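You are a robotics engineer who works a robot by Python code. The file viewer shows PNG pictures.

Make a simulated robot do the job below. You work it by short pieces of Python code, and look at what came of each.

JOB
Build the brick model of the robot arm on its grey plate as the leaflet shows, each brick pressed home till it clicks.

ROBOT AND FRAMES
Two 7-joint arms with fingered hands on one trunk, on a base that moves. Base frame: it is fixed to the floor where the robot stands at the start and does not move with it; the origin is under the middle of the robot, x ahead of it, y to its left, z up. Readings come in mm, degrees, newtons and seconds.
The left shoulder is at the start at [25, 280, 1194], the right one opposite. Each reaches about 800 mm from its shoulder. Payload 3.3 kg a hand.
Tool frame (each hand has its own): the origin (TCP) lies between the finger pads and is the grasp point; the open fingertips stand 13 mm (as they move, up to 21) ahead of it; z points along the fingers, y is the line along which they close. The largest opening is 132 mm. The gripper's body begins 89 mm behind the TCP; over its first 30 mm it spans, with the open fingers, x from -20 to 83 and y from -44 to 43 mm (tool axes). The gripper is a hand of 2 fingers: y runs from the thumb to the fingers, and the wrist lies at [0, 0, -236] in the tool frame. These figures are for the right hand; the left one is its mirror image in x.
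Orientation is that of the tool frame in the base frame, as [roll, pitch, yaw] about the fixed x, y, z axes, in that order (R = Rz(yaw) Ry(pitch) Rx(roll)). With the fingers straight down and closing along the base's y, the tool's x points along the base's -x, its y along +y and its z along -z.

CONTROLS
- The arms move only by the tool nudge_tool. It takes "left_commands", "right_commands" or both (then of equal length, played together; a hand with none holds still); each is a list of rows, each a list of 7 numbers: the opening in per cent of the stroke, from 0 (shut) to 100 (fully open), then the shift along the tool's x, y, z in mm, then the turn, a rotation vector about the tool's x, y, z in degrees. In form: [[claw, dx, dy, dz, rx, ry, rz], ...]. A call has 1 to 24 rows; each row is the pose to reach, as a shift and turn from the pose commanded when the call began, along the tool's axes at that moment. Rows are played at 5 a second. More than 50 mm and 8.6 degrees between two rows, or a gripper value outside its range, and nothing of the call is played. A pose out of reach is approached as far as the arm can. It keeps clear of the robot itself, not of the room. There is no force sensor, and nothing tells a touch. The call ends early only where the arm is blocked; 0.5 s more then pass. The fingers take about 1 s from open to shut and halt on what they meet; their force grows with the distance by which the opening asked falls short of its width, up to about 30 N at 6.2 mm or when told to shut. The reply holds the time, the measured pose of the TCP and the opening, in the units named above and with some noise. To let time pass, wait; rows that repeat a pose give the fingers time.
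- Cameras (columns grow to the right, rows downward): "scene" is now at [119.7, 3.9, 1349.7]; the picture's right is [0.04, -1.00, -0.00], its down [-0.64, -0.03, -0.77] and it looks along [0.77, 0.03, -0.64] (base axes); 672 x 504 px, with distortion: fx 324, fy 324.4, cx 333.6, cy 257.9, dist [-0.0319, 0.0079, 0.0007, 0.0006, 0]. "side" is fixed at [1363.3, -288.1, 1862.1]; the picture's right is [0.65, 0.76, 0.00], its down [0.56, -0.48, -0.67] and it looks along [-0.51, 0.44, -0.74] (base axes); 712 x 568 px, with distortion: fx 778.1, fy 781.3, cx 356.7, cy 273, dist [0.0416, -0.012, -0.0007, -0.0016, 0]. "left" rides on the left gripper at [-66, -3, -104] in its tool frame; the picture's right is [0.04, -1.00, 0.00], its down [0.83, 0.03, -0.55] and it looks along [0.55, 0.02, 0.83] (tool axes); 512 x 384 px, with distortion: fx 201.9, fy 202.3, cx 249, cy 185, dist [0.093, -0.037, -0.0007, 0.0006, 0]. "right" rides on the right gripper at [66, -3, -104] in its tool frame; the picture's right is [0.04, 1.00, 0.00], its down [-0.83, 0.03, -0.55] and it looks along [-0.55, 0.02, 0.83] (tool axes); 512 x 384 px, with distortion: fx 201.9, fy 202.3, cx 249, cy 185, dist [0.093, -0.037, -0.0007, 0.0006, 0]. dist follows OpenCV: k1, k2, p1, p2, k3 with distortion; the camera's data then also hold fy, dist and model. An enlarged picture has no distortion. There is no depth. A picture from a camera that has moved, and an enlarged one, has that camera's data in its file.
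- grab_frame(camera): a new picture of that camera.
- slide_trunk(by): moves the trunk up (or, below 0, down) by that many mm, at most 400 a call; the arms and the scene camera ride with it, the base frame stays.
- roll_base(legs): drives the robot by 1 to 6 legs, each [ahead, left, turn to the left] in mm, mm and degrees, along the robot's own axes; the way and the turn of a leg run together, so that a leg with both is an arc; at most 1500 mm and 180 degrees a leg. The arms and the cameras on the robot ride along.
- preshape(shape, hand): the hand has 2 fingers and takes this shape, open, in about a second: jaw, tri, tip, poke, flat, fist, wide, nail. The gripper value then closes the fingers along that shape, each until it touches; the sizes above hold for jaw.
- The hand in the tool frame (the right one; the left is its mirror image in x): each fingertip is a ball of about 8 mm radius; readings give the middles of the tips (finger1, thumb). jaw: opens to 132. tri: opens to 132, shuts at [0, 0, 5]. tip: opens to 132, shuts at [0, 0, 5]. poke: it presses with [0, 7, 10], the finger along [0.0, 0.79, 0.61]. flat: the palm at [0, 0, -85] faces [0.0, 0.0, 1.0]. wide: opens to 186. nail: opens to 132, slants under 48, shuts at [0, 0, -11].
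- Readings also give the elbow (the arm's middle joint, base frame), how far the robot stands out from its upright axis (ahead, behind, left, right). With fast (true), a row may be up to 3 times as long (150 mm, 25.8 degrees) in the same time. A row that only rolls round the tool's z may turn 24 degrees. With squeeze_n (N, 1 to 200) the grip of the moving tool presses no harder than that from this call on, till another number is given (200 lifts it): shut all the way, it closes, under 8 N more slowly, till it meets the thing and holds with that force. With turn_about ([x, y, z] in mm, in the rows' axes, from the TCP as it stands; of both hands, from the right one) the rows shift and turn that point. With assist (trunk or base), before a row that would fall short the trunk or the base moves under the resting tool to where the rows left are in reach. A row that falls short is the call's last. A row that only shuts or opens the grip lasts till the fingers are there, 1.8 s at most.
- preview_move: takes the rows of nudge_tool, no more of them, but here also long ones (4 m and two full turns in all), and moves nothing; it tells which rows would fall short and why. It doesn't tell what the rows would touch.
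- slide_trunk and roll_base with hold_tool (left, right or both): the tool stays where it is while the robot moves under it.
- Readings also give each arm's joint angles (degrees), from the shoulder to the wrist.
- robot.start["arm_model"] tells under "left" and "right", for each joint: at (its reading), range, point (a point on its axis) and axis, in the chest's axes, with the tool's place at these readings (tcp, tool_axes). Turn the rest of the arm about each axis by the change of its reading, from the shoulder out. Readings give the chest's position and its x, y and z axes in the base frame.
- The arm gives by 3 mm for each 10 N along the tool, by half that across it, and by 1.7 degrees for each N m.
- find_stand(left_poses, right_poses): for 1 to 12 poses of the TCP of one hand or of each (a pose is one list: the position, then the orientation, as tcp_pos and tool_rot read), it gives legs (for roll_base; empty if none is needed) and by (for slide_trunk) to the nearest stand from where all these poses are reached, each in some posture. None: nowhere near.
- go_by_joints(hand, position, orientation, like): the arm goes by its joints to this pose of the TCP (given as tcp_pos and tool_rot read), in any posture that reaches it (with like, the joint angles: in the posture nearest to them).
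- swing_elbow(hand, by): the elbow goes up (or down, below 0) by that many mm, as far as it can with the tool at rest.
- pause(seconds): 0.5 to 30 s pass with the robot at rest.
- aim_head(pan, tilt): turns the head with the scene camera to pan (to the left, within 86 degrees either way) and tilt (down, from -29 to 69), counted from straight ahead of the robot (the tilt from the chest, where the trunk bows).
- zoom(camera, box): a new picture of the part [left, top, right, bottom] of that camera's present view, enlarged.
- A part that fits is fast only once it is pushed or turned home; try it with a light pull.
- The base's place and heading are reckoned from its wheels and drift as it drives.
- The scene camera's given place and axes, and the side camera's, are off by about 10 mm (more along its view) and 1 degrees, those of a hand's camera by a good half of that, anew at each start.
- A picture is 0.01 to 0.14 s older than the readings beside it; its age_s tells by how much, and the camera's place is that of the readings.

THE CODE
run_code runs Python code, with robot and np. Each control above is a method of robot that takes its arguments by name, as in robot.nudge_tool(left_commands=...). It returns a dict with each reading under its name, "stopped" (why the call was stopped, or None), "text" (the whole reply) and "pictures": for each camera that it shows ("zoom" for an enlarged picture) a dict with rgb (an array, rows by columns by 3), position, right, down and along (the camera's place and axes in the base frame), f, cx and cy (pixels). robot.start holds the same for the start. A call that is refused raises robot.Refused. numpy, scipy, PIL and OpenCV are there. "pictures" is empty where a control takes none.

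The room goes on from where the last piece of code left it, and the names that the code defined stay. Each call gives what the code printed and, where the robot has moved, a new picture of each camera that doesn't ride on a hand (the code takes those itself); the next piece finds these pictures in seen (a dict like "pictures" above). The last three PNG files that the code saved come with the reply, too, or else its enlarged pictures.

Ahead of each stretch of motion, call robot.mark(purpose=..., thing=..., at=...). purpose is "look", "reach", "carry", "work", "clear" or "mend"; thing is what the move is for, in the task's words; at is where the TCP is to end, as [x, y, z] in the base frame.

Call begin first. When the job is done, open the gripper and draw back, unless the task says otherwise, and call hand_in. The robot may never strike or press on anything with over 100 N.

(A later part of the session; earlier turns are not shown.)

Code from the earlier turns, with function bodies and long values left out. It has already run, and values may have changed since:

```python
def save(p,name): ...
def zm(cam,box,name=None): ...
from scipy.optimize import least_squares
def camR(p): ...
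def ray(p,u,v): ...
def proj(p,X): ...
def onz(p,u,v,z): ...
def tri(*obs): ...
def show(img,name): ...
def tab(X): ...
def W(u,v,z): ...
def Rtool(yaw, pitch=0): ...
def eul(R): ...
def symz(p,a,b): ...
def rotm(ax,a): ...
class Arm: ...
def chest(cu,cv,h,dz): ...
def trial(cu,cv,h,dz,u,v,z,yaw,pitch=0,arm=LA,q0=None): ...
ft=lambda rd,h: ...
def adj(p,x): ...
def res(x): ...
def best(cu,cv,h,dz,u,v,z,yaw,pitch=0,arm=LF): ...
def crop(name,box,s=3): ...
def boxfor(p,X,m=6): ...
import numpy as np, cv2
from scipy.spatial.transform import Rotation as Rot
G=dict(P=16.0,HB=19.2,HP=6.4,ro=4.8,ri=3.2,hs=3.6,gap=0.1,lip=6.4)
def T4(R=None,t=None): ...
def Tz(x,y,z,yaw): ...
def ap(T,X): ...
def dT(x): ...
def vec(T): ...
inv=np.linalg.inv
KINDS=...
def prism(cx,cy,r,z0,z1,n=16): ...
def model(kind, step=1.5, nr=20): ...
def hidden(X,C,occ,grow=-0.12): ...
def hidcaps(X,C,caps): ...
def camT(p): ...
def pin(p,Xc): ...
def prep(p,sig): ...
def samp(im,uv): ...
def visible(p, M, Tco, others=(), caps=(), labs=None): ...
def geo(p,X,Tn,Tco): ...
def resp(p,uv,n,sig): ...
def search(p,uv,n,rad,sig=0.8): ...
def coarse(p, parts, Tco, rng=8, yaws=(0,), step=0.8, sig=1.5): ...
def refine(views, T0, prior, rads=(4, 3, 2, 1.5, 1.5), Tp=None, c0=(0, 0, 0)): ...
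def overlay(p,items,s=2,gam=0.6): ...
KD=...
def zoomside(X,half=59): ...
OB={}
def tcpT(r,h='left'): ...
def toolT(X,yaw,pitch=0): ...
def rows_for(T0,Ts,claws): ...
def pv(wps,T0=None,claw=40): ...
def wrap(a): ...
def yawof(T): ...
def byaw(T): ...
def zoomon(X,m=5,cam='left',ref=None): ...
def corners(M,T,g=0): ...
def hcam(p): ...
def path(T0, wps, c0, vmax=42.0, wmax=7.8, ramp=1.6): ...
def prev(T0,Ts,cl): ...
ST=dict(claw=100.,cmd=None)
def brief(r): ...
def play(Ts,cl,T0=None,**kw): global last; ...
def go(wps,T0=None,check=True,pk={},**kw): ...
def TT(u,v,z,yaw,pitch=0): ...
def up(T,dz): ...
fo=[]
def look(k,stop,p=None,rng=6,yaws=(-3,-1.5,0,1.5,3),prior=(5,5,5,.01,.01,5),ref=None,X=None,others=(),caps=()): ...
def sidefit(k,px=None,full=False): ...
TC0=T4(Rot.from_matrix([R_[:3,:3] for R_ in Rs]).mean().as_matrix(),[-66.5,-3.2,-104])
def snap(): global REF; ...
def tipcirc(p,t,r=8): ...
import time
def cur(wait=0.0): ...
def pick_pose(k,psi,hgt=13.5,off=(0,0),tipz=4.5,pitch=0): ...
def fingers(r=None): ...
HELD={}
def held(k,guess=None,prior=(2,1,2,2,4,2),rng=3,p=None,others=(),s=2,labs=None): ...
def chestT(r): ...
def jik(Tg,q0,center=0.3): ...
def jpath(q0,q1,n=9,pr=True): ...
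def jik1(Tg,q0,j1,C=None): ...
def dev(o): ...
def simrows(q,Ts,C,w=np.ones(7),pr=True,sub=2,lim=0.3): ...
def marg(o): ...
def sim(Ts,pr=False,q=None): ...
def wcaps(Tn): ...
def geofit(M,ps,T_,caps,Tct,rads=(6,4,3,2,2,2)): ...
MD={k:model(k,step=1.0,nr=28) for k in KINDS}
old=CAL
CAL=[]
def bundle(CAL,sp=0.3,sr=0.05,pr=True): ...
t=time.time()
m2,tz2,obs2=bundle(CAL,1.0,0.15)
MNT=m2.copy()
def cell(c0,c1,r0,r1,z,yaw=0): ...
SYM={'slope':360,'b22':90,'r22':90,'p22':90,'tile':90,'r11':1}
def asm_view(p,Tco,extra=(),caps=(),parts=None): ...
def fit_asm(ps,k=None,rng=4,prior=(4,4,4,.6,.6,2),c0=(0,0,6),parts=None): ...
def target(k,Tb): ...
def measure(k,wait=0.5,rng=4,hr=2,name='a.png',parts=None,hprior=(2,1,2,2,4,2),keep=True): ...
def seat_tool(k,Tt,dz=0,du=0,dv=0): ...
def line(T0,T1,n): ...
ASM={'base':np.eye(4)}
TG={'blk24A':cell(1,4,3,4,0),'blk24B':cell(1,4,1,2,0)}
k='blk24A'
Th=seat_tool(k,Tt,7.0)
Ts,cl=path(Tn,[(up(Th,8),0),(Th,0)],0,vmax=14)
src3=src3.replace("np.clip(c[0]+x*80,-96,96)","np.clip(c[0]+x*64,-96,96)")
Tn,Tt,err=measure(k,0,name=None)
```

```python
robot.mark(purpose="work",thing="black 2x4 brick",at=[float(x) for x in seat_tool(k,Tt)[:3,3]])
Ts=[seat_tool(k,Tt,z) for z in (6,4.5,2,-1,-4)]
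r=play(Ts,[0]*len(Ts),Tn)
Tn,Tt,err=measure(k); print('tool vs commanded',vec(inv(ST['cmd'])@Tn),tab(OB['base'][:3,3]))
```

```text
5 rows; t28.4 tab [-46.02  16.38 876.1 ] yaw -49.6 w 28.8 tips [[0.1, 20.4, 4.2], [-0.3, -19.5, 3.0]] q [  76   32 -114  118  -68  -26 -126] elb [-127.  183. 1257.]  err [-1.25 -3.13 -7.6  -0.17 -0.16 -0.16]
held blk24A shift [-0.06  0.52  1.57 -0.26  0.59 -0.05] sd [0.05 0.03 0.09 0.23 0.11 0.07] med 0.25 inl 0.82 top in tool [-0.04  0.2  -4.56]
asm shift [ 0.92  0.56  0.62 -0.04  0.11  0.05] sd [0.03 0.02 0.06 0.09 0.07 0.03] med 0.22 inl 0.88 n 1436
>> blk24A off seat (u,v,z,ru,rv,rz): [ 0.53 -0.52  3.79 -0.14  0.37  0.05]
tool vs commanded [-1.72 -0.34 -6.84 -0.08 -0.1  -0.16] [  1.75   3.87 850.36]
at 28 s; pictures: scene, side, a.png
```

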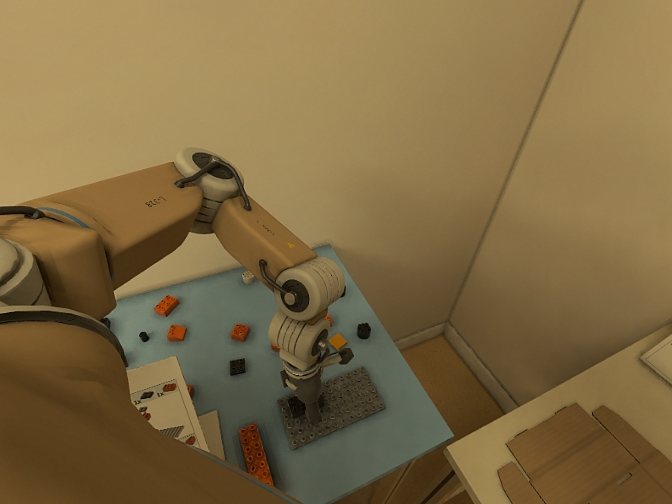

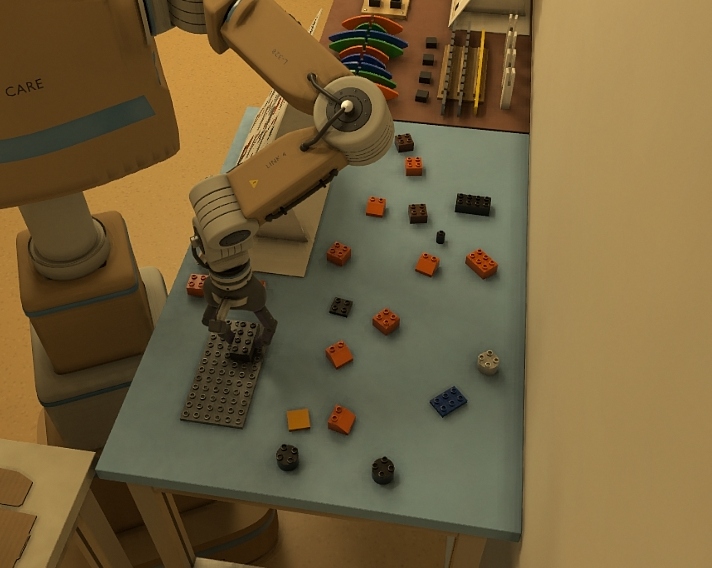

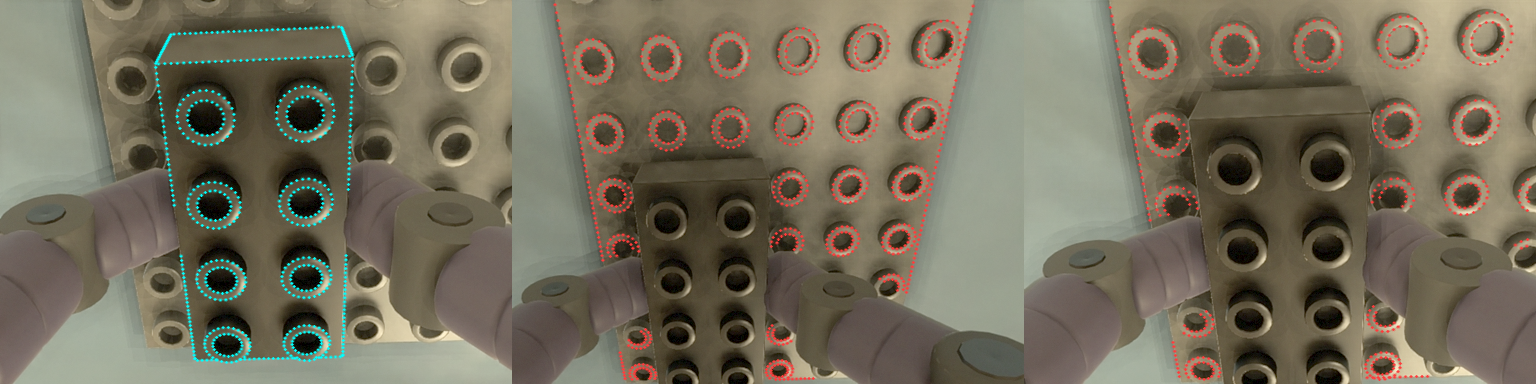

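```python
Tb_free=Tz(701.9,-1.21,849.82,0); Tb_free[:3,:3]=Rot.from_rotvec(np.radians([0.26,-0.07,-49.53])).as_matrix()
ST['cmdP']=inv(Tb_free)@ST['cmd']
def seatP(k,dz=0,du=0,dv=0,yaw=0):
    Tt=inv(OB['base'])@target(k,camT(REF)@inv(TC0)@HELD[k]); T=Tt@Tz(0,0,0,yaw); T[:3,3]+=[du,dv,dz]; return T@inv(HELD[k])
def playP(Ps,cl=None,**kw):
    B=OB['base']; r=play([B@P_ for P_ in Ps],[ST['claw']]*len(Ps) if cl is None else cl,B@ST['cmdP'],**kw); ST['cmdP']=Ps[-1]; return r
def defl():
    P_=inv(OB['base'])@camT(REF)@inv(TC0); d=P_[:3,3]-ST['cmdP'][:3,3]; print('   tool minus command (u,v,z):',d,'rot',np.degrees(Rot.from_matrix(P_[:3,:3]@ST['cmdP'][:3,:3].T).as_rotvec()),'plate',tab(OB['base'][:3,3]),'%.2f'%byaw(OB['base'])); return d
def freeP(): ST['cmdP']=inv(OB['base'])@camT(REF)@inv(TC0)
defl()
robot.mark(purpose="mend",thing="black 2x4 brick",at=[float(x) for x in seat_tool(k,Tt)[:3,3]])
playP([seatP(k,2),seatP(k,4.5)])
Tn,Tt,err=measure(k); defl()
```

```text
tool minus command (u,v,z): [ 0.74 -0.98  6.22] rot [ 0.12 -0.22  0.1 ] plate [  1.75   3.87 850.36] -49.48
2 rows; t29.0 tab [-45.38  17.28 875.9 ] yaw -49.6 w 28.8 tips [[0.1, 20.4, 4.2], [-0.3, -19.5, 3.0]] q [  76   32 -113  118  -68  -25 -125] elb [-127.  181. 1259.]  err [-0.78 -2.37  0.16  0.05  0.41 -0.06]
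held blk24A shift [ 0.12 -0.09 -0.85 -0.13 -0.08  0.04] sd [0.05 0.03 0.09 0.23 0.11 0.07] med 0.25 inl 0.83 top in tool [-0.14  0.11 -3.71]
asm shift [ 0.51 -1.08  0.94  0.02  0.04 -0.09] sd [0.03 0.02 0.06 0.09 0.07 0.03] med 0.22 inl 0.88 n 1438
>> blk24A off seat (u,v,z,ru,rv,rz): [ 0.55 -0.61  3.86 -0.25  0.38  0.09]
   tool minus command (u,v,z): [ 0.53 -0.45  0.21] rot [-0.13  0.46  0.05] plate [  2.22   2.71 851.26] -49.57
at 29 s; pictures: scene, side, a.png
```

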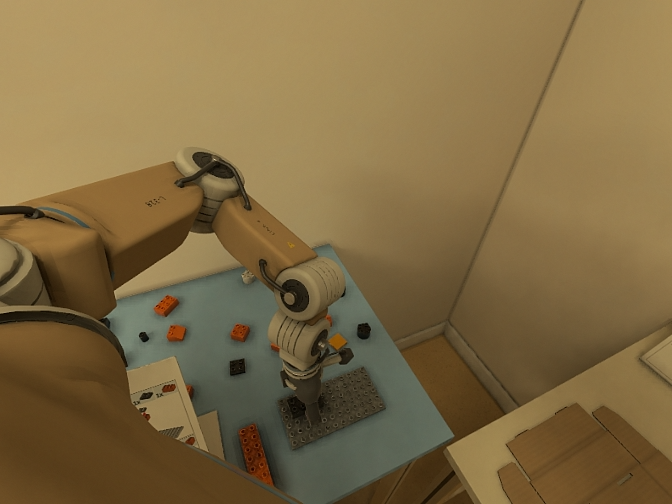

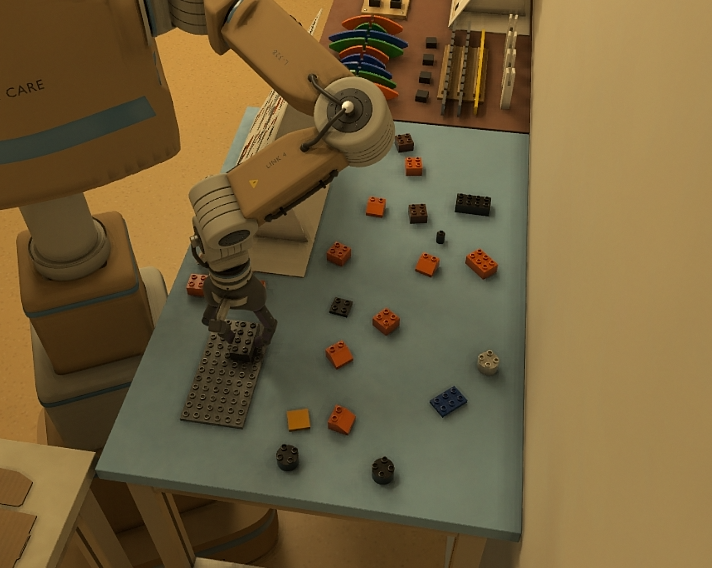

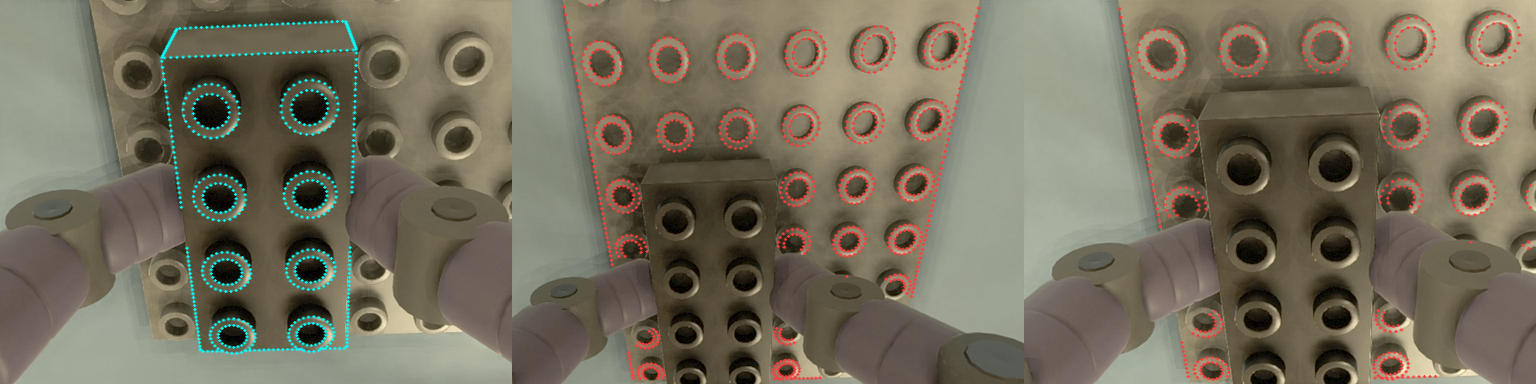

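```python
freeP()
playP([seatP(k,5.0,0.3,-0.3),seatP(k,5.0)])
Tn,Tt,err=measure(k); defl()
```

```text
2 rows; t29.5 tab [-46.49  16.13 877.1 ] yaw -49.7 w 28.7 tips [[0.1, 20.4, 4.2], [-0.3, -19.5, 3.0]] q [  76   33 -114  119  -68  -26 -124] elb [-131.  180. 1259.]  err [ 0.75 -2.55  1.22 -0.01 -0.41 -0.11]
held blk24A shift [-0.02 -0.13 -0.37  0.14 -0.28 -0.05] sd [0.05 0.03 0.09 0.23 0.11 0.07] med 0.25 inl 0.82 top in tool [-0.12 -0.03 -3.35]
asm shift [ 0.1   0.38 -0.08  0.01 -0.12  0.08] sd [0.02 0.02 0.06 0.09 0.07 0.03] med 0.22 inl 0.87 n 1475
>> blk24A off seat (u,v,z,ru,rv,rz): [ 0.26 -0.16  4.15  0.12 -0.51  0.04]
   tool minus command (u,v,z): [ 0.12 -0.07 -0.48] rot [-0.02 -0.24  0.09] plate [  2.36   3.16 851.27] -49.49
at 30 s; pictures: scene, side, a.png
```

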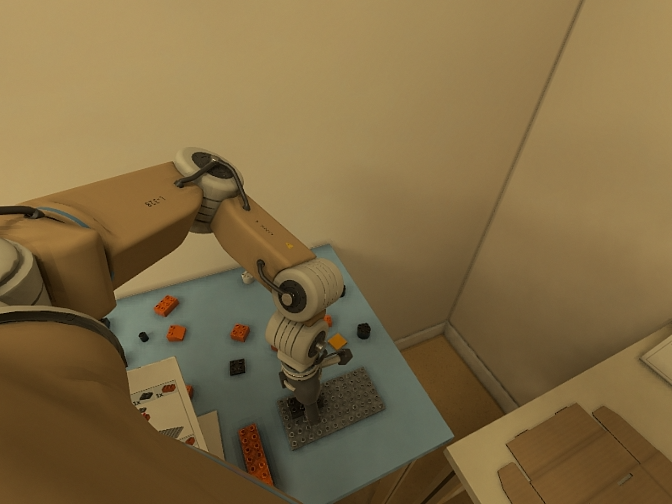

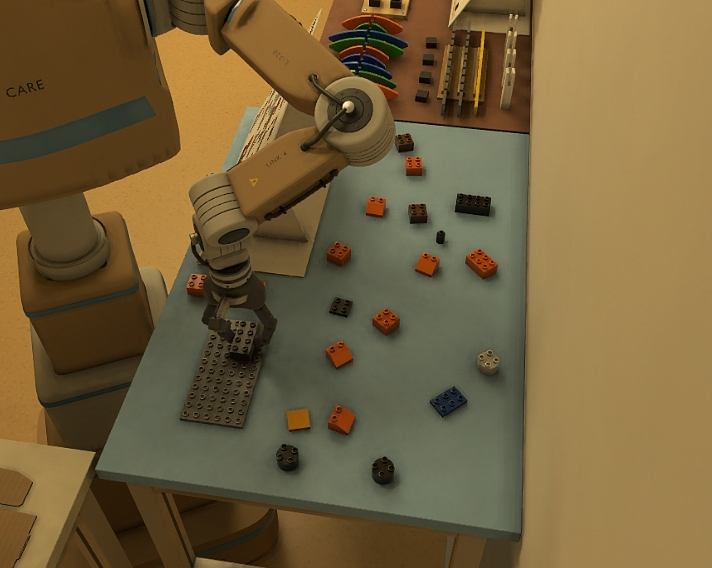

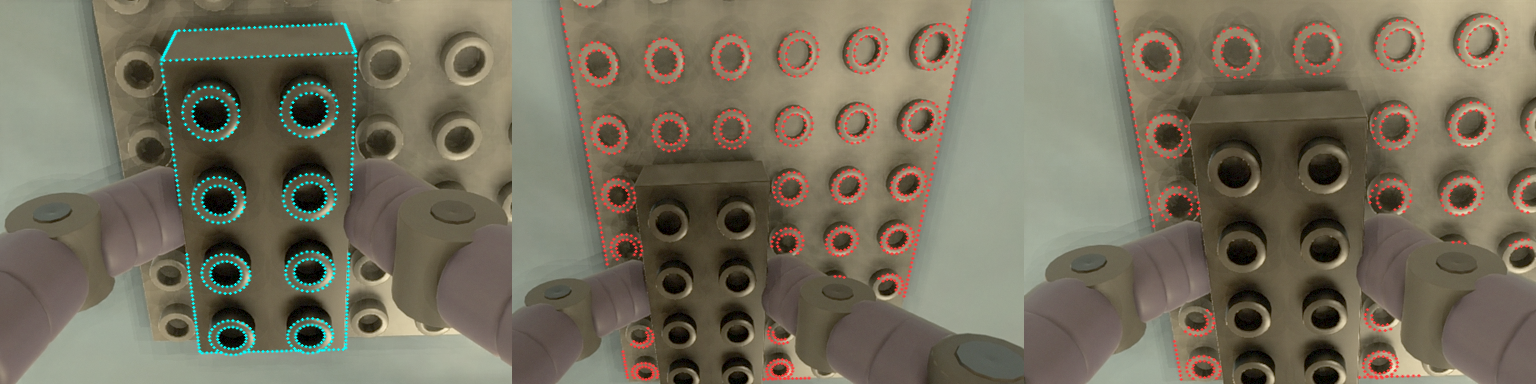

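```python
freeP()
robot.mark(purpose="work",thing="black 2x4 brick",at=[float(x) for x in seat_tool(k,Tt)[:3,3]])
playP([seatP(k,3.5),seatP(k,1.5,-0.1,0.15),seatP(k,-1.5,-0.3,0.4)])
Tn,Tt,err=measure(k); defl()
```

```text
3 rows; t30.4 tab [-46.96  17.59 875.7 ] yaw -50.0 w 28.8 tips [[0.1, 20.4, 4.2], [-0.3, -19.5, 3.0]] q [  76   33 -114  118  -68  -26 -125] elb [-129.  184. 1257.]  err [ 0.94 -1.94 -3.58 -0.14 -0.27  0.33]
held blk24A shift [0.03 0.09 0.63 0.12 0.49 0.17] sd [0.05 0.03 0.09 0.23 0.11 0.07] med 0.27 inl 0.82 top in tool [-0.16  0.07 -3.98]
asm shift [-1.58 -0.26 -0.53 -0.03  0.03 -0.17] sd [0.02 0.02 0.06 0.09 0.08 0.03] med 0.21 inl 0.88 n 1462
>> blk24A off seat (u,v,z,ru,rv,rz): [-0.29 -0.01  2.86  0.24  0.26  0.05]
   tool minus command (u,v,z): [ 0.09 -0.57  3.73] rot [ 0.13 -0.23 -0.12] plate [  0.72   2.75 850.73] -49.66
at 30 s; pictures: scene, side, a.png
```

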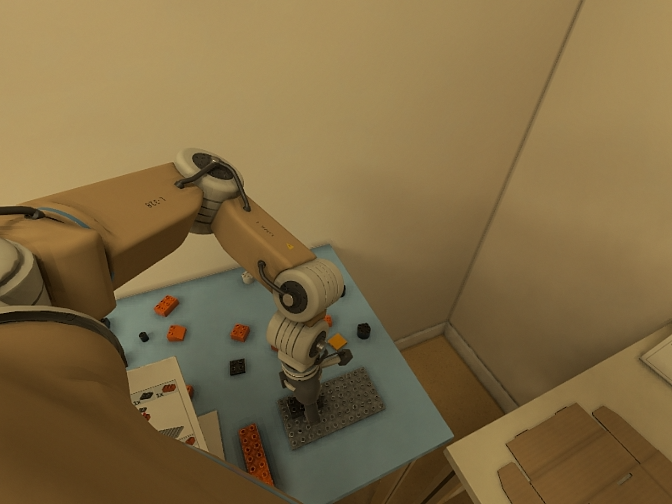

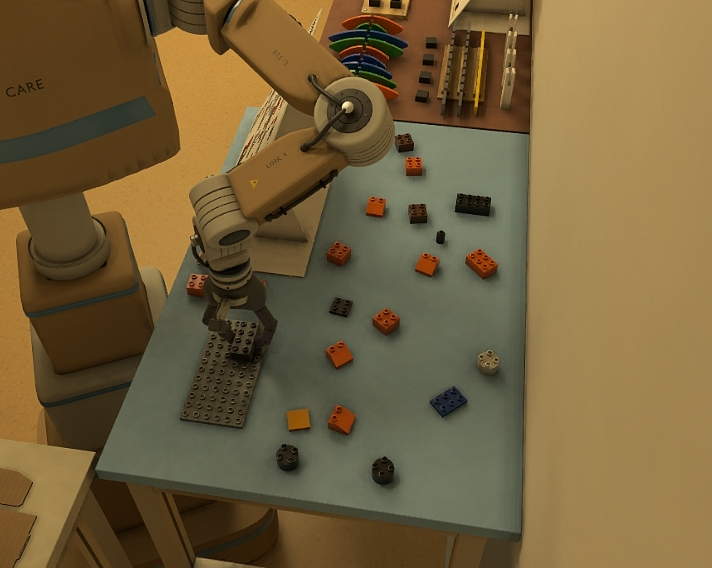

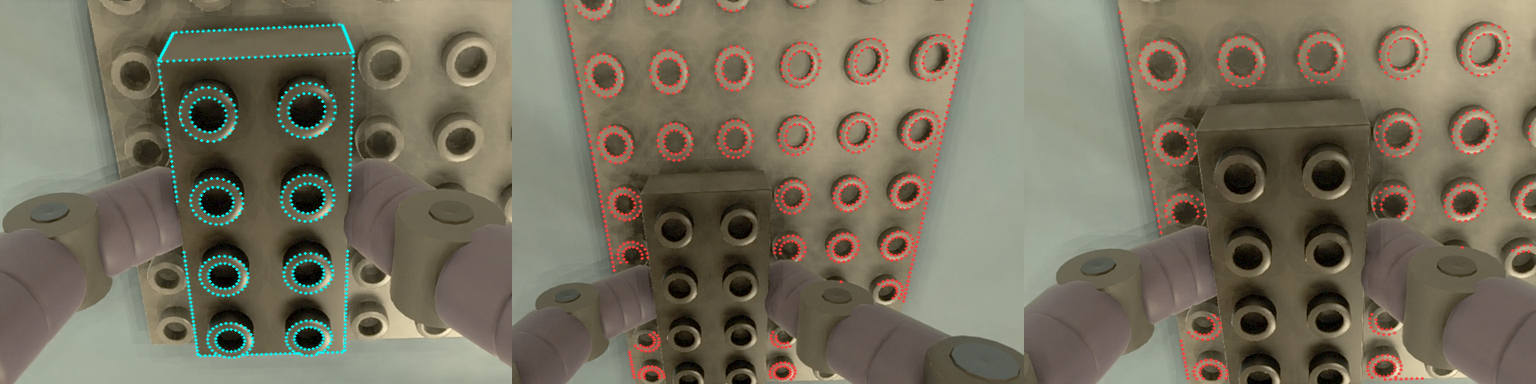

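```python
P0=ST['cmdP'].copy()
def shiftP(P_,du,dv,dz): Q=P_.copy(); Q[:3,3]+=[du,dv,dz]; return Q
playP([shiftP(P0,0,0.3,-2.5),shiftP(P0,0,0.7,-5.5)])
Tn,Tt,err=measure(k,hr=3); defl()
```

```text
2 rows; t31.0 tab [-46.79  17.17 873.1 ] yaw -50.2 w 29.3 tips [[0.1, 20.4, 4.2], [-0.3, -19.5, 3.0]] q [  76   33 -114  118  -67  -26 -126] elb [-130.  180. 1257.]  err [-0.85 -2.77 -7.01  0.03 -0.3   0.36]
held blk24A shift [0.12 0.16 0.62 0.04 1.48 0.06] sd [0.05 0.02 0.09 0.22 0.11 0.07] med 0.25 inl 0.84 top in tool [-0.29  0.23 -4.59]
asm shift [ 0.25  0.81  0.58 -0.03  0.04  0.  ] sd [0.02 0.02 0.06 0.09 0.07 0.03] med 0.21 inl 0.89 n 1431
>> blk24A off seat (u,v,z,ru,rv,rz): [-0.29 -0.    1.96  0.14  1.68  0.05]
   tool minus command (u,v,z): [ 0.43 -1.4   7.7 ] rot [-0.02 -0.3  -0.17] plate [  0.97   3.56 851.29] -49.66
at 31 s; pictures: scene, side, a.png
```

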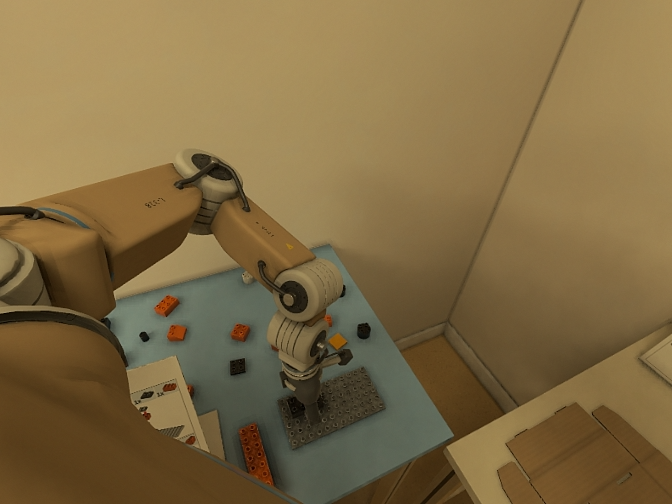

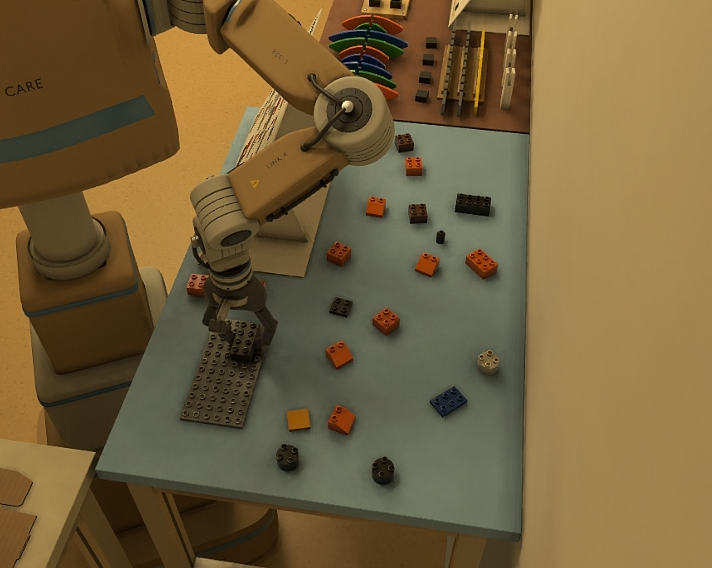

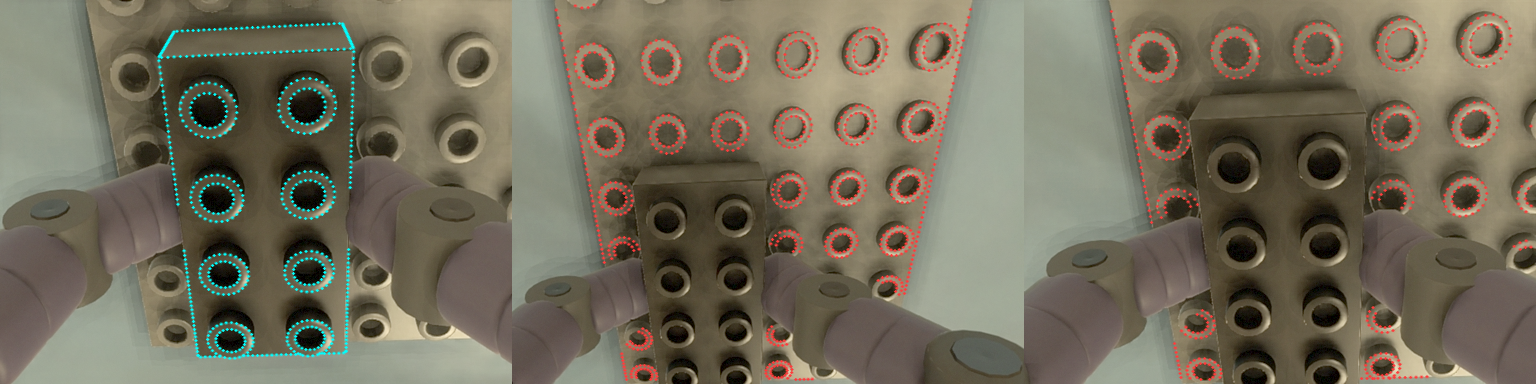

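```python
P0=ST['cmdP'].copy()
playP([shiftP(P0,-0.3,0.4,-2.5),shiftP(P0,-0.6,0.9,-5.5)])
Tn,Tt,err=measure(k,hr=3); defl()
```

```text
2 rows; t31.7 tab [-46.87  16.46 873.3 ] yaw -50.0 w 30.4 tips [[0.1, 22.1, 4.5], [-0.2, -18.8, 2.1]] q [  76   33 -114  117  -67  -26 -128] elb [-128.  179. 1256.]  err [ -1.15  -5.14 -12.15   0.39  -0.34   0.16]
held blk24A shift [ 0.04  0.74  0.47 -0.79  0.45 -0.03] sd [0.05 0.03 0.09 0.23 0.12 0.07] med 0.25 inl 0.83 top in tool [-0.34  0.98 -5.05]
asm shift [ 1.54  0.48 -0.32  0.07  0.06  0.03] sd [0.02 0.02 0.05 0.09 0.07 0.03] med 0.23 inl 0.88 n 1483
>> blk24A off seat (u,v,z,ru,rv,rz): [-0.32 -0.04  1.53 -1.01  2.15 -0.  ]
   tool minus command (u,v,z): [ 1.12 -2.72 12.3 ] rot [-0.38 -0.27 -0.2 ] plate [  2.52   4.07 850.9 ] -49.63
at 32 s; pictures: scene, side, a.png
```

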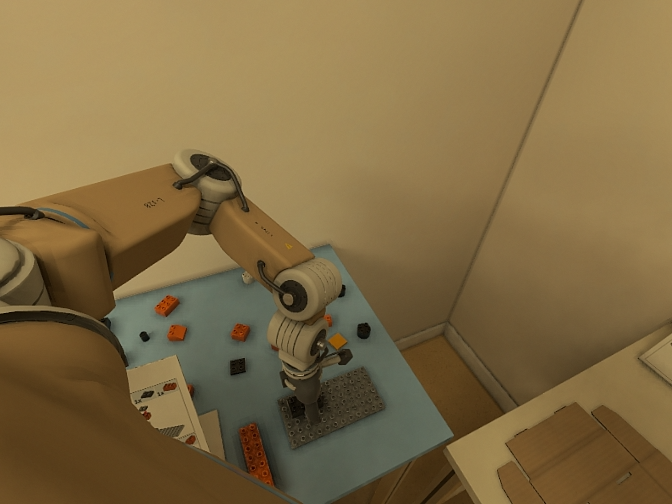

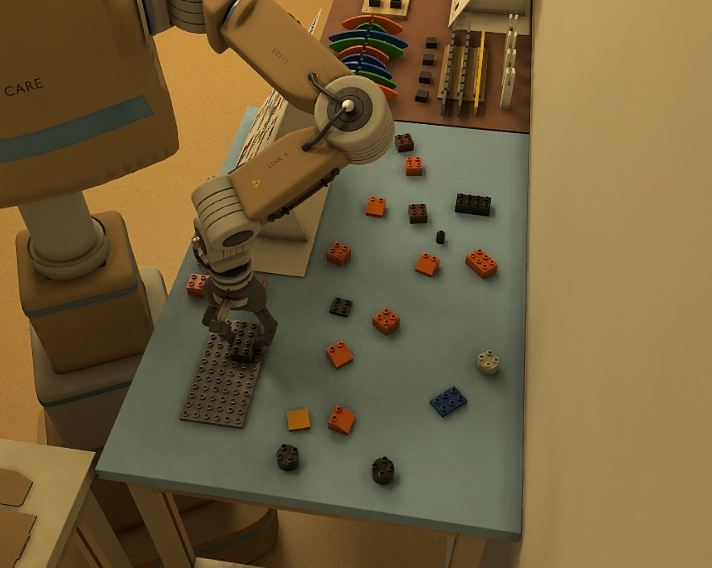

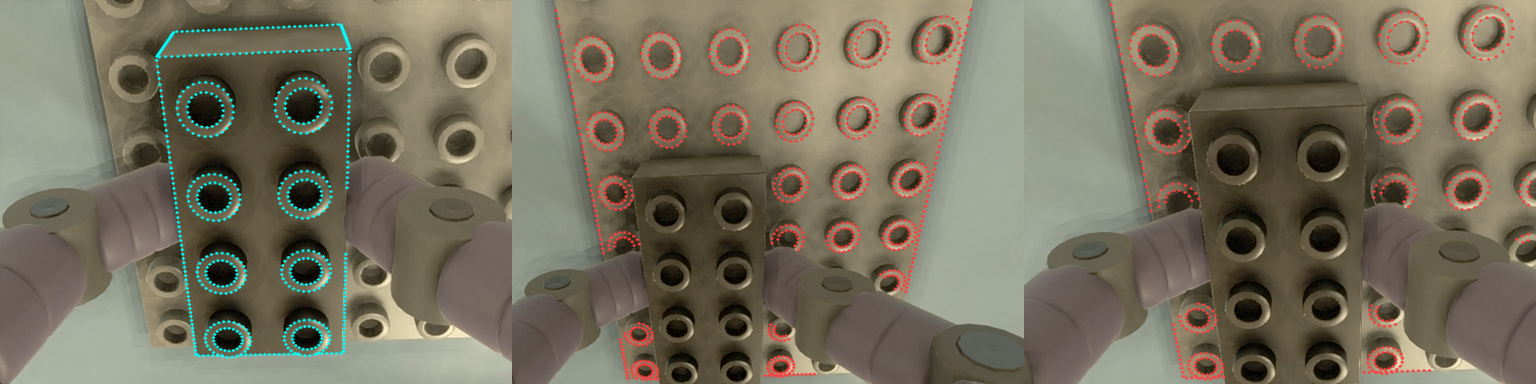

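```python
Pn=inv(OB['base'])@Tn
Pv=T4(Rtool(0).as_matrix(),Pn[:3,3])
Ps=[shiftP(Pv,0,1,-5),shiftP(Pv,0,0.8,0.5),shiftP(Pv,0,0.8,0.5),shiftP(Pv,0,0.8,10),shiftP(Pv,-4,0.8,24),shiftP(Pv,-12,0.8,31),shiftP(Pv,-12,0.8,31)]
robot.mark(purpose="work",thing="black 2x4 brick",at=[float(x) for x in ap(OB['base'],[-60,16,42])])
playP(Ps,[0,0,33,33,33,20,0])
def check(k,wait=0.5,name='a.png',prior=(1,1,2,3,3,1),rng=4,extra_parts=None):
    # pose of a placed brick against the rest of the model
    Tn=cur(wait); M=MD[KD[k]]; c=TG[k][:3,3]; had=ASM.pop(k,None)
    HELD[k]=inv(Tn)@OB['base']@TG[k]
    X=ap(OB['base'],[c+[x*(M['a']+14),y*(M['b']+14),0] for x in(-1,1) for y in(-1,1)])
    Xw=ap(OB['base'],[[np.clip(c[0]+x*64,-96,96),y*48,6] for x in(-1,1) for y in(-1,1)])
    ps=[zoomon(np.vstack([Xw,X]),ref=REF,m=0),zoomon(X,ref=REF,m=2)]
    T1,ims,inf=fit_asm(ps,k,rng,c0=c); OB['base']=T1
    p=zoomon(corners(M,T1@TG[k],2),ref=REF,m=3); Tcw=inv(hcam(REF)); caps=[(ap(Tcw,A),ap(Tcw,B),r_) for A,B,r_ in wcaps(Tn)]
    oth=[(MD[KD[o]],Tcw@T1@ASM[o]) for o in ASM if o!='base']; T0=T1@TG[k]; best=None
    for z0 in (0,2.5):
        T=up(T0,z0)
        for rads in ((6,4,3),(3,2,1.5,1.5)):
            i=visible(p,M,Tcw@T,oth,caps); T,inf=refine([(p,Tcw,M['pts'][i],M['tan'][i])],T,prior,rads=rads,Tp=T0)
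        if best is None or inf['inl']>best[1]['inl']: best=(T,inf,i)
    T,inf,i=best; e=inv(T1)@T; err=np.r_[e[:3,3]-c,np.degrees(Rot.from_matrix(e[:3,:3]@TG[k][:3,:3].T).as_rotvec())]
    print('>> placed %s off seat:'%k,err,'sd',inf['sd'],'med %.2f inl %.2f'%(inf['med'],inf['inl']))
    ASM[k]=TG[k]
    if name: show(np.hstack([overlay(p,[(ap(Tcw@T,M['pts'][i]),(0,255,255))],s=1),overlay(p,[],s=1),ims[0]]),name)
    return Tn,err
Tn,err=check(k); defl()
```

```text
7 rows; t35.2 tab [-58.62  17.96 902.3 ] yaw -50.0 w 0.0 tips [[0.3, 4.3, 3.7], [-0.2, -6.4, 3.3]] q [  80   35 -112  125  -72  -23 -120] elb [-129.  189. 1278.]  err [ 1.49 -2.24  1.94 -0.26 -0.12  0.37]
asm shift [-0.63 -0.5  -0.46  0.03 -0.05  0.01] sd [0.02 0.02 0.07 0.1  0.09 0.03] med 0.19 inl 0.88 n 1991
>> placed blk24A off seat: [-0.24 -0.01  1.37 -1.5   2.33 -0.07] sd [0.06 0.12 0.2  0.32 0.16 0.11] med 0.26 inl 0.77
   tool minus command (u,v,z): [-0.07  0.52 -0.83] rot [ 0.21  0.02 -0.32] plate [  1.9    3.59 850.48] -49.61
at 35 s; pictures: scene, side, a.png
```

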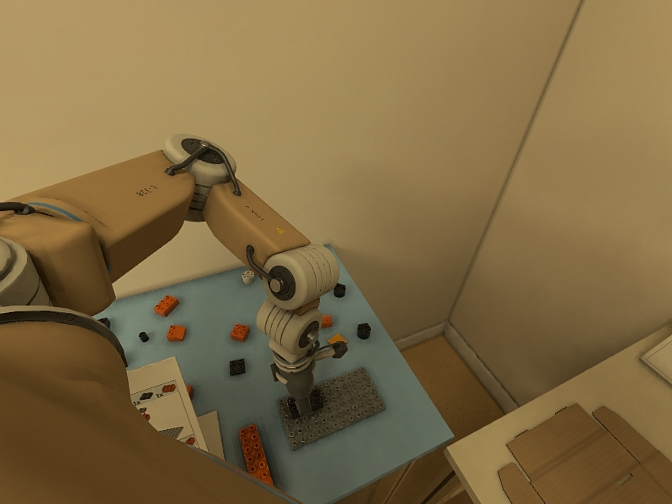

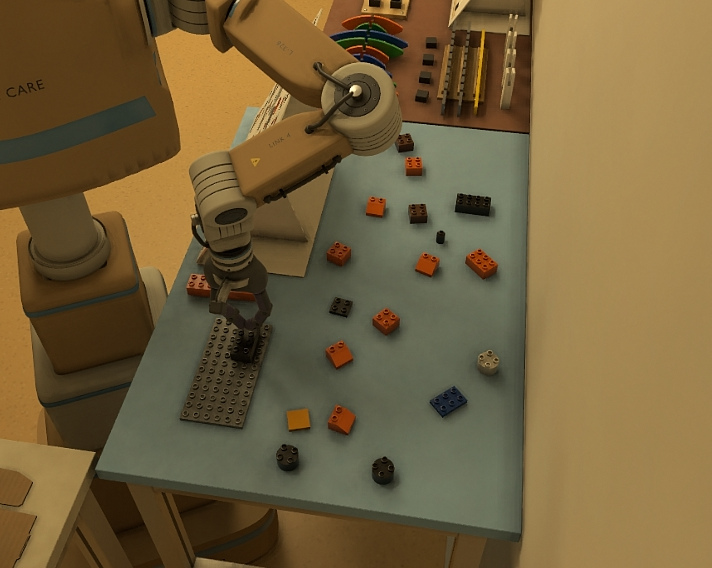

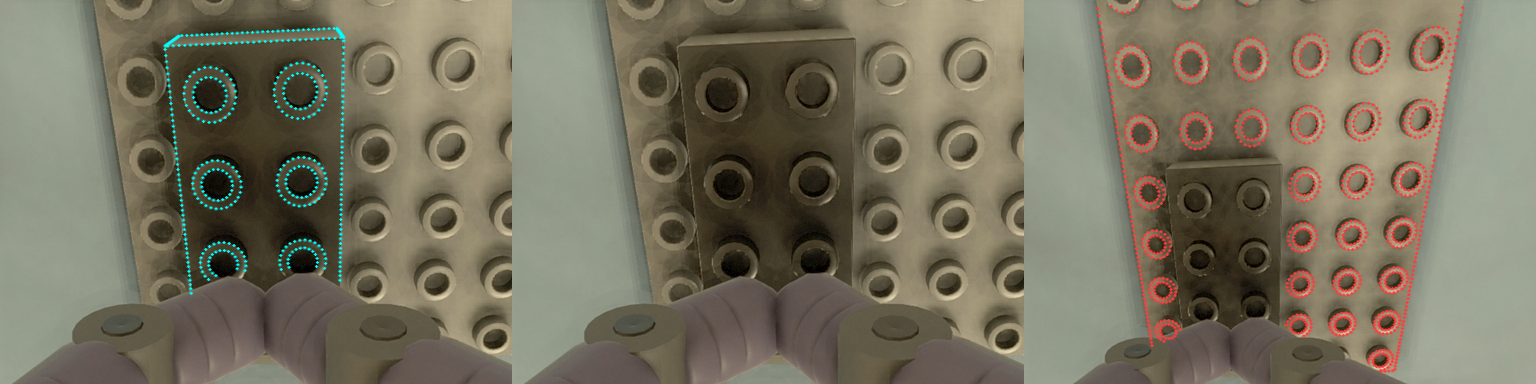

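```python
freeP(); print(ST['cmdP'][:3,3])
def PT(u,v,z,yaw=0): return T4(Rtool(yaw).as_matrix(),[u,v,z])
playP([PT(-63,17,46),PT(-63,17,41),PT(-63.3,17.6,36),PT(-63.6,18.4,31)],[0]*4)
Tn,err=check(k); defl()
```

```text
[-59.95  16.67  52.22]
4 rows; t36.4 tab [-61.1   16.13 891.7 ] yaw -49.7 w 0.0 tips [[0.2, 5.5, 4.2], [-0.1, -2.8, 2.2]] q [  77   36 -113  124  -70  -26 -123] elb [-140.  191. 1269.]  err [-0.45 -5.85 -9.99  0.27 -0.56  0.09]
asm shift [ 1.06  0.21  1.22  0.11 -0.08  0.01] sd [0.02 0.02 0.07 0.1  0.09 0.02] med 0.20 inl 0.86 n 1984
>> placed blk24A off seat: [-0.2   0.05 -0.18 -0.13  0.34  0.04] sd [0.06 0.11 0.19 0.31 0.17 0.11] med 0.28 inl 0.76
   tool minus command (u,v,z): [-0.23 -3.55  9.67] rot [-0.28 -0.44  0.02] plate [  2.97   3.81 851.73] -49.60
at 36 s; pictures: scene, side, a.png
```

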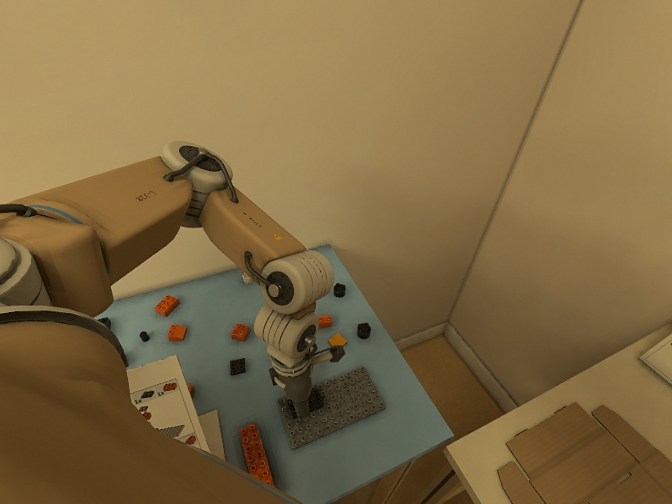

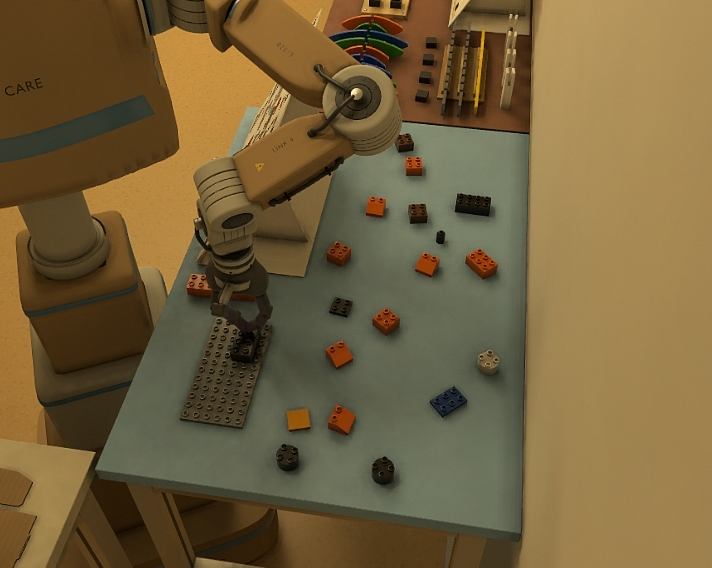

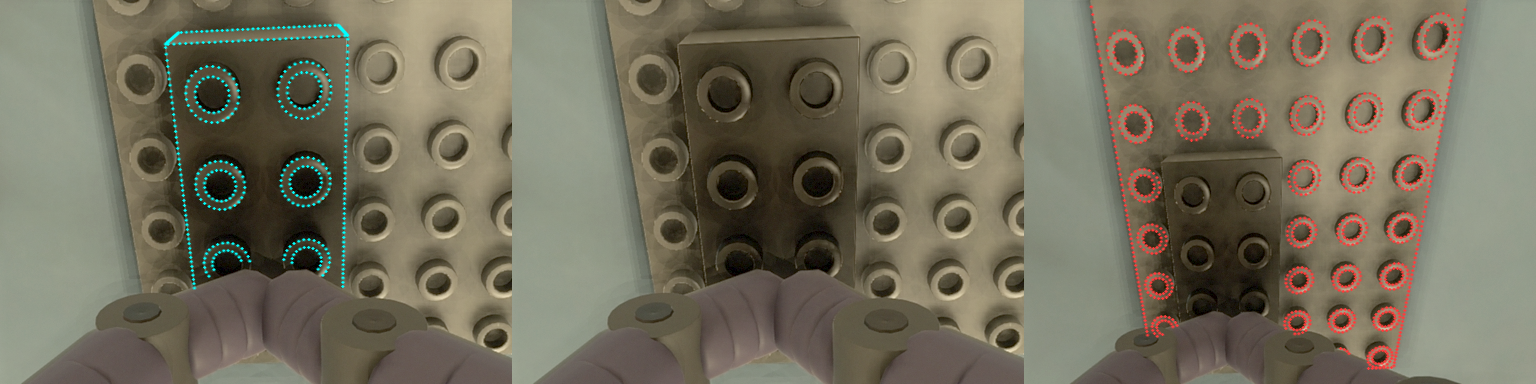

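```python
def near(psi,ref,s): return psi+round((ref-psi)/s)*s
def run(wps,T0,vmax=38,mm=3,**kw):
    Ts,cl=path(T0,wps,ST['claw'],vmax=vmax); o=sim(Ts); m=marg(o); s=prev(T0,Ts,cl)
    print('plan',len(Ts),'rows, margins',m[0],'res',m[1],'elbow',m[2],'end',o[-1,:7].round(),s)
    if s or m[0].min()<mm or m[1]>1: raise RuntimeError('plan not clean')
    return play(Ts,cl,T0,**kw)
def hover_over(k,psi,h=46,**kw): return up(pick_pose(k,psi,**kw),h)
k='blk24B'; psi=near(byaw(OB[k])+90,129,180); print(psi,tab(OB[k][:3,3]))
robot.mark(purpose="clear",thing="black 2x4 brick",at=[float(x) for x in W(-62,40,930)])
B=OB['base']; T0=B@ST['cmdP']
r=run([(B@PT(-63,18,50,3),0),(TT(-64,45,932,-25),25)],T0)
robot.mark(purpose="reach",thing="black 2x4 brick",at=[float(x) for x in pick_pose(k,psi)[:3,3]])
r=run([(TT(-140,205,946,35),50),(TT(-300,315,944,90),62),(hover_over(k,psi,hgt=16),62)],ST['cmd'])
Tn=cur(0.5); print('pose err',vec(inv(ST['cmd'])@Tn))
OB[k],im=look(k,10,ref=REF,rng=7,caps=wcaps(Tn)); show(np.hstack([im,REF['rgb']]),'a.png')
```

```text
129.18456829708228 [-429.63  358.1   850.  ]
plan 5 rows, margins [86. 59. 35. 16. 10. 91. 49.] res 0.1 elbow 1269.0 end [  84.   43. -109.  128.  -74.  -18. -100.] None
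5 rows; t37.9 tab [-65.68  42.16 931.1 ] yaw -24.9 w 33.2 tips [[-0.4, 23.1, 5.2], [0.2, -25.1, 5.4]] q [  85   42 -112  130  -72  -19  -98] elb [-157.  207. 1305.]  err [ 2.7  -1.89  0.9   0.4  -0.1  -0.1 ]
plan 22 rows, margins [79. 43. 23. 16. 12. 97. 73.] res 0.1 elbow 1304.0 end [  91.  104. -124.   67.  -59.   12.  -63.] None
22 rows; t43.2 tab [-432.88  354.71  914.6 ] yaw -230.8 w 79.9 tips [[-0.1, 48.9, 5.1], [0.4, -48.7, 4.9]] q [  89  104 -122   69  -58   12  -61] elb [-460.  177. 1320.]  err [-3.16  3.47  1.9  -0.3  -0.2  -0.02]
pose err [-1.76  2.24  1.96 -0.26 -0.07  0.05]
blk24B at [-428.24  356.66  850.8 ] yaw 39.26 moved [-0.19 -2.    0.8 ] med 0.28 inl 0.78
at 43 s; pictures: scene, side, a.png
```

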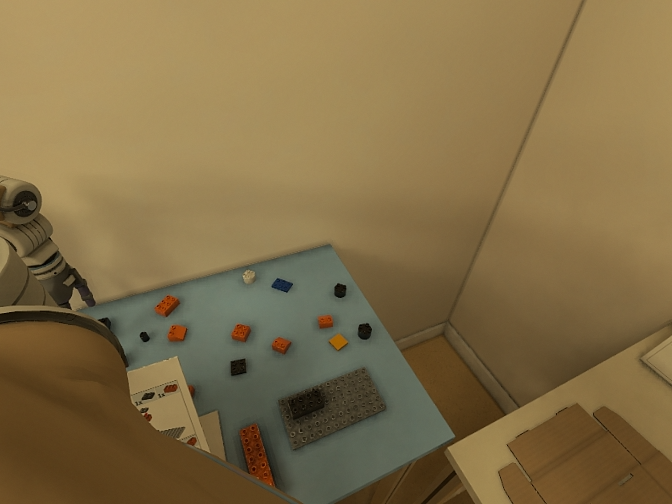

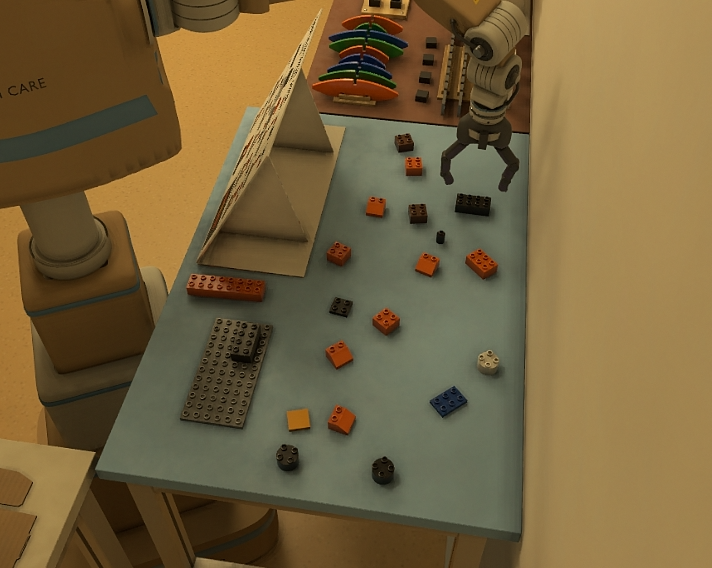

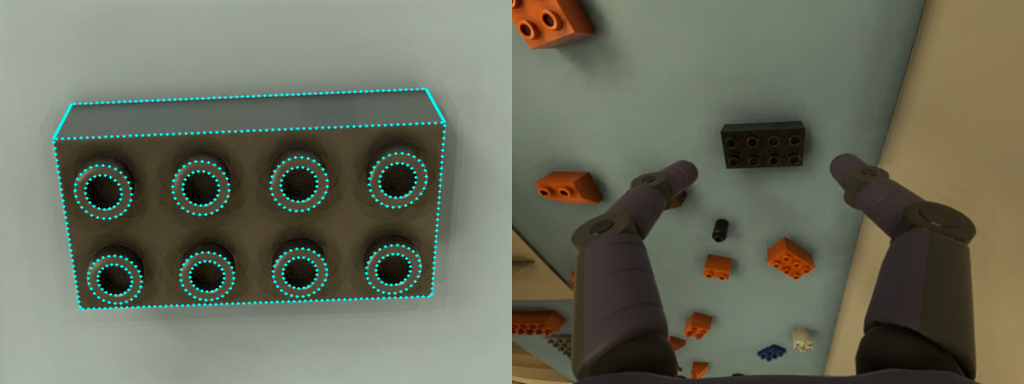

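```python
def grasp(k,psi,Tn,hgt=16,off=(0,0),lift=40,tipz=4.8,pitch=0,**kw):
    Tg=pick_pose(k,psi,hgt,off,tipz,pitch); c=ST['claw']
    Ts,cl=path(Tn,[(up(Tg,20),c),(Tg,c)],c,vmax=18); Ts+=[Tg]; cl+=[0]
    T2,c2=path(Tg,[(up(Tg,lift),0)],0,vmax=22); Ts+=T2; cl+=c2
    m=marg(sim(Ts)); s=prev(Tn,Ts,cl); print('grasp plan',m[0],s)
    if s or m[0].min()<2: raise RuntimeError('plan not clean')
    r=play(Ts,cl,Tn,**kw); HELD[k]=inv(Tg)@OB[k]; return r
psi=near(byaw(OB[k])+90,129,180)
grasp(k,psi,Tn,hgt=16.5)
Tn=cur(0.3); HELD[k],im=held(k,rng=4); show(im,'a.png')
```

```text
grasp plan [ 79.  43.   5.  64.  26.  97. 111.] None
9 rows; t46.9 tab [-430.05  355.71  910.3 ] yaw -230.8 w 56.5 tips [[0.4, 35.8, 5.1], [0.3, -36.6, 3.6]] q [  84  103 -121   71  -54   13  -58] elb [-456.  177. 1323.]  err [-1.78  1.    1.8   0.1   0.1   0.06]
held blk24B shift [ 0.65 -0.1   0.88 -0.58 -0.08 -0.04] sd [0.02 0.04 0.08 0.11 0.14 0.08] med 0.28 inl 0.86 top in tool [ 0.1  -0.65  1.22]
at 47 s; pictures: scene, side, a.png
```

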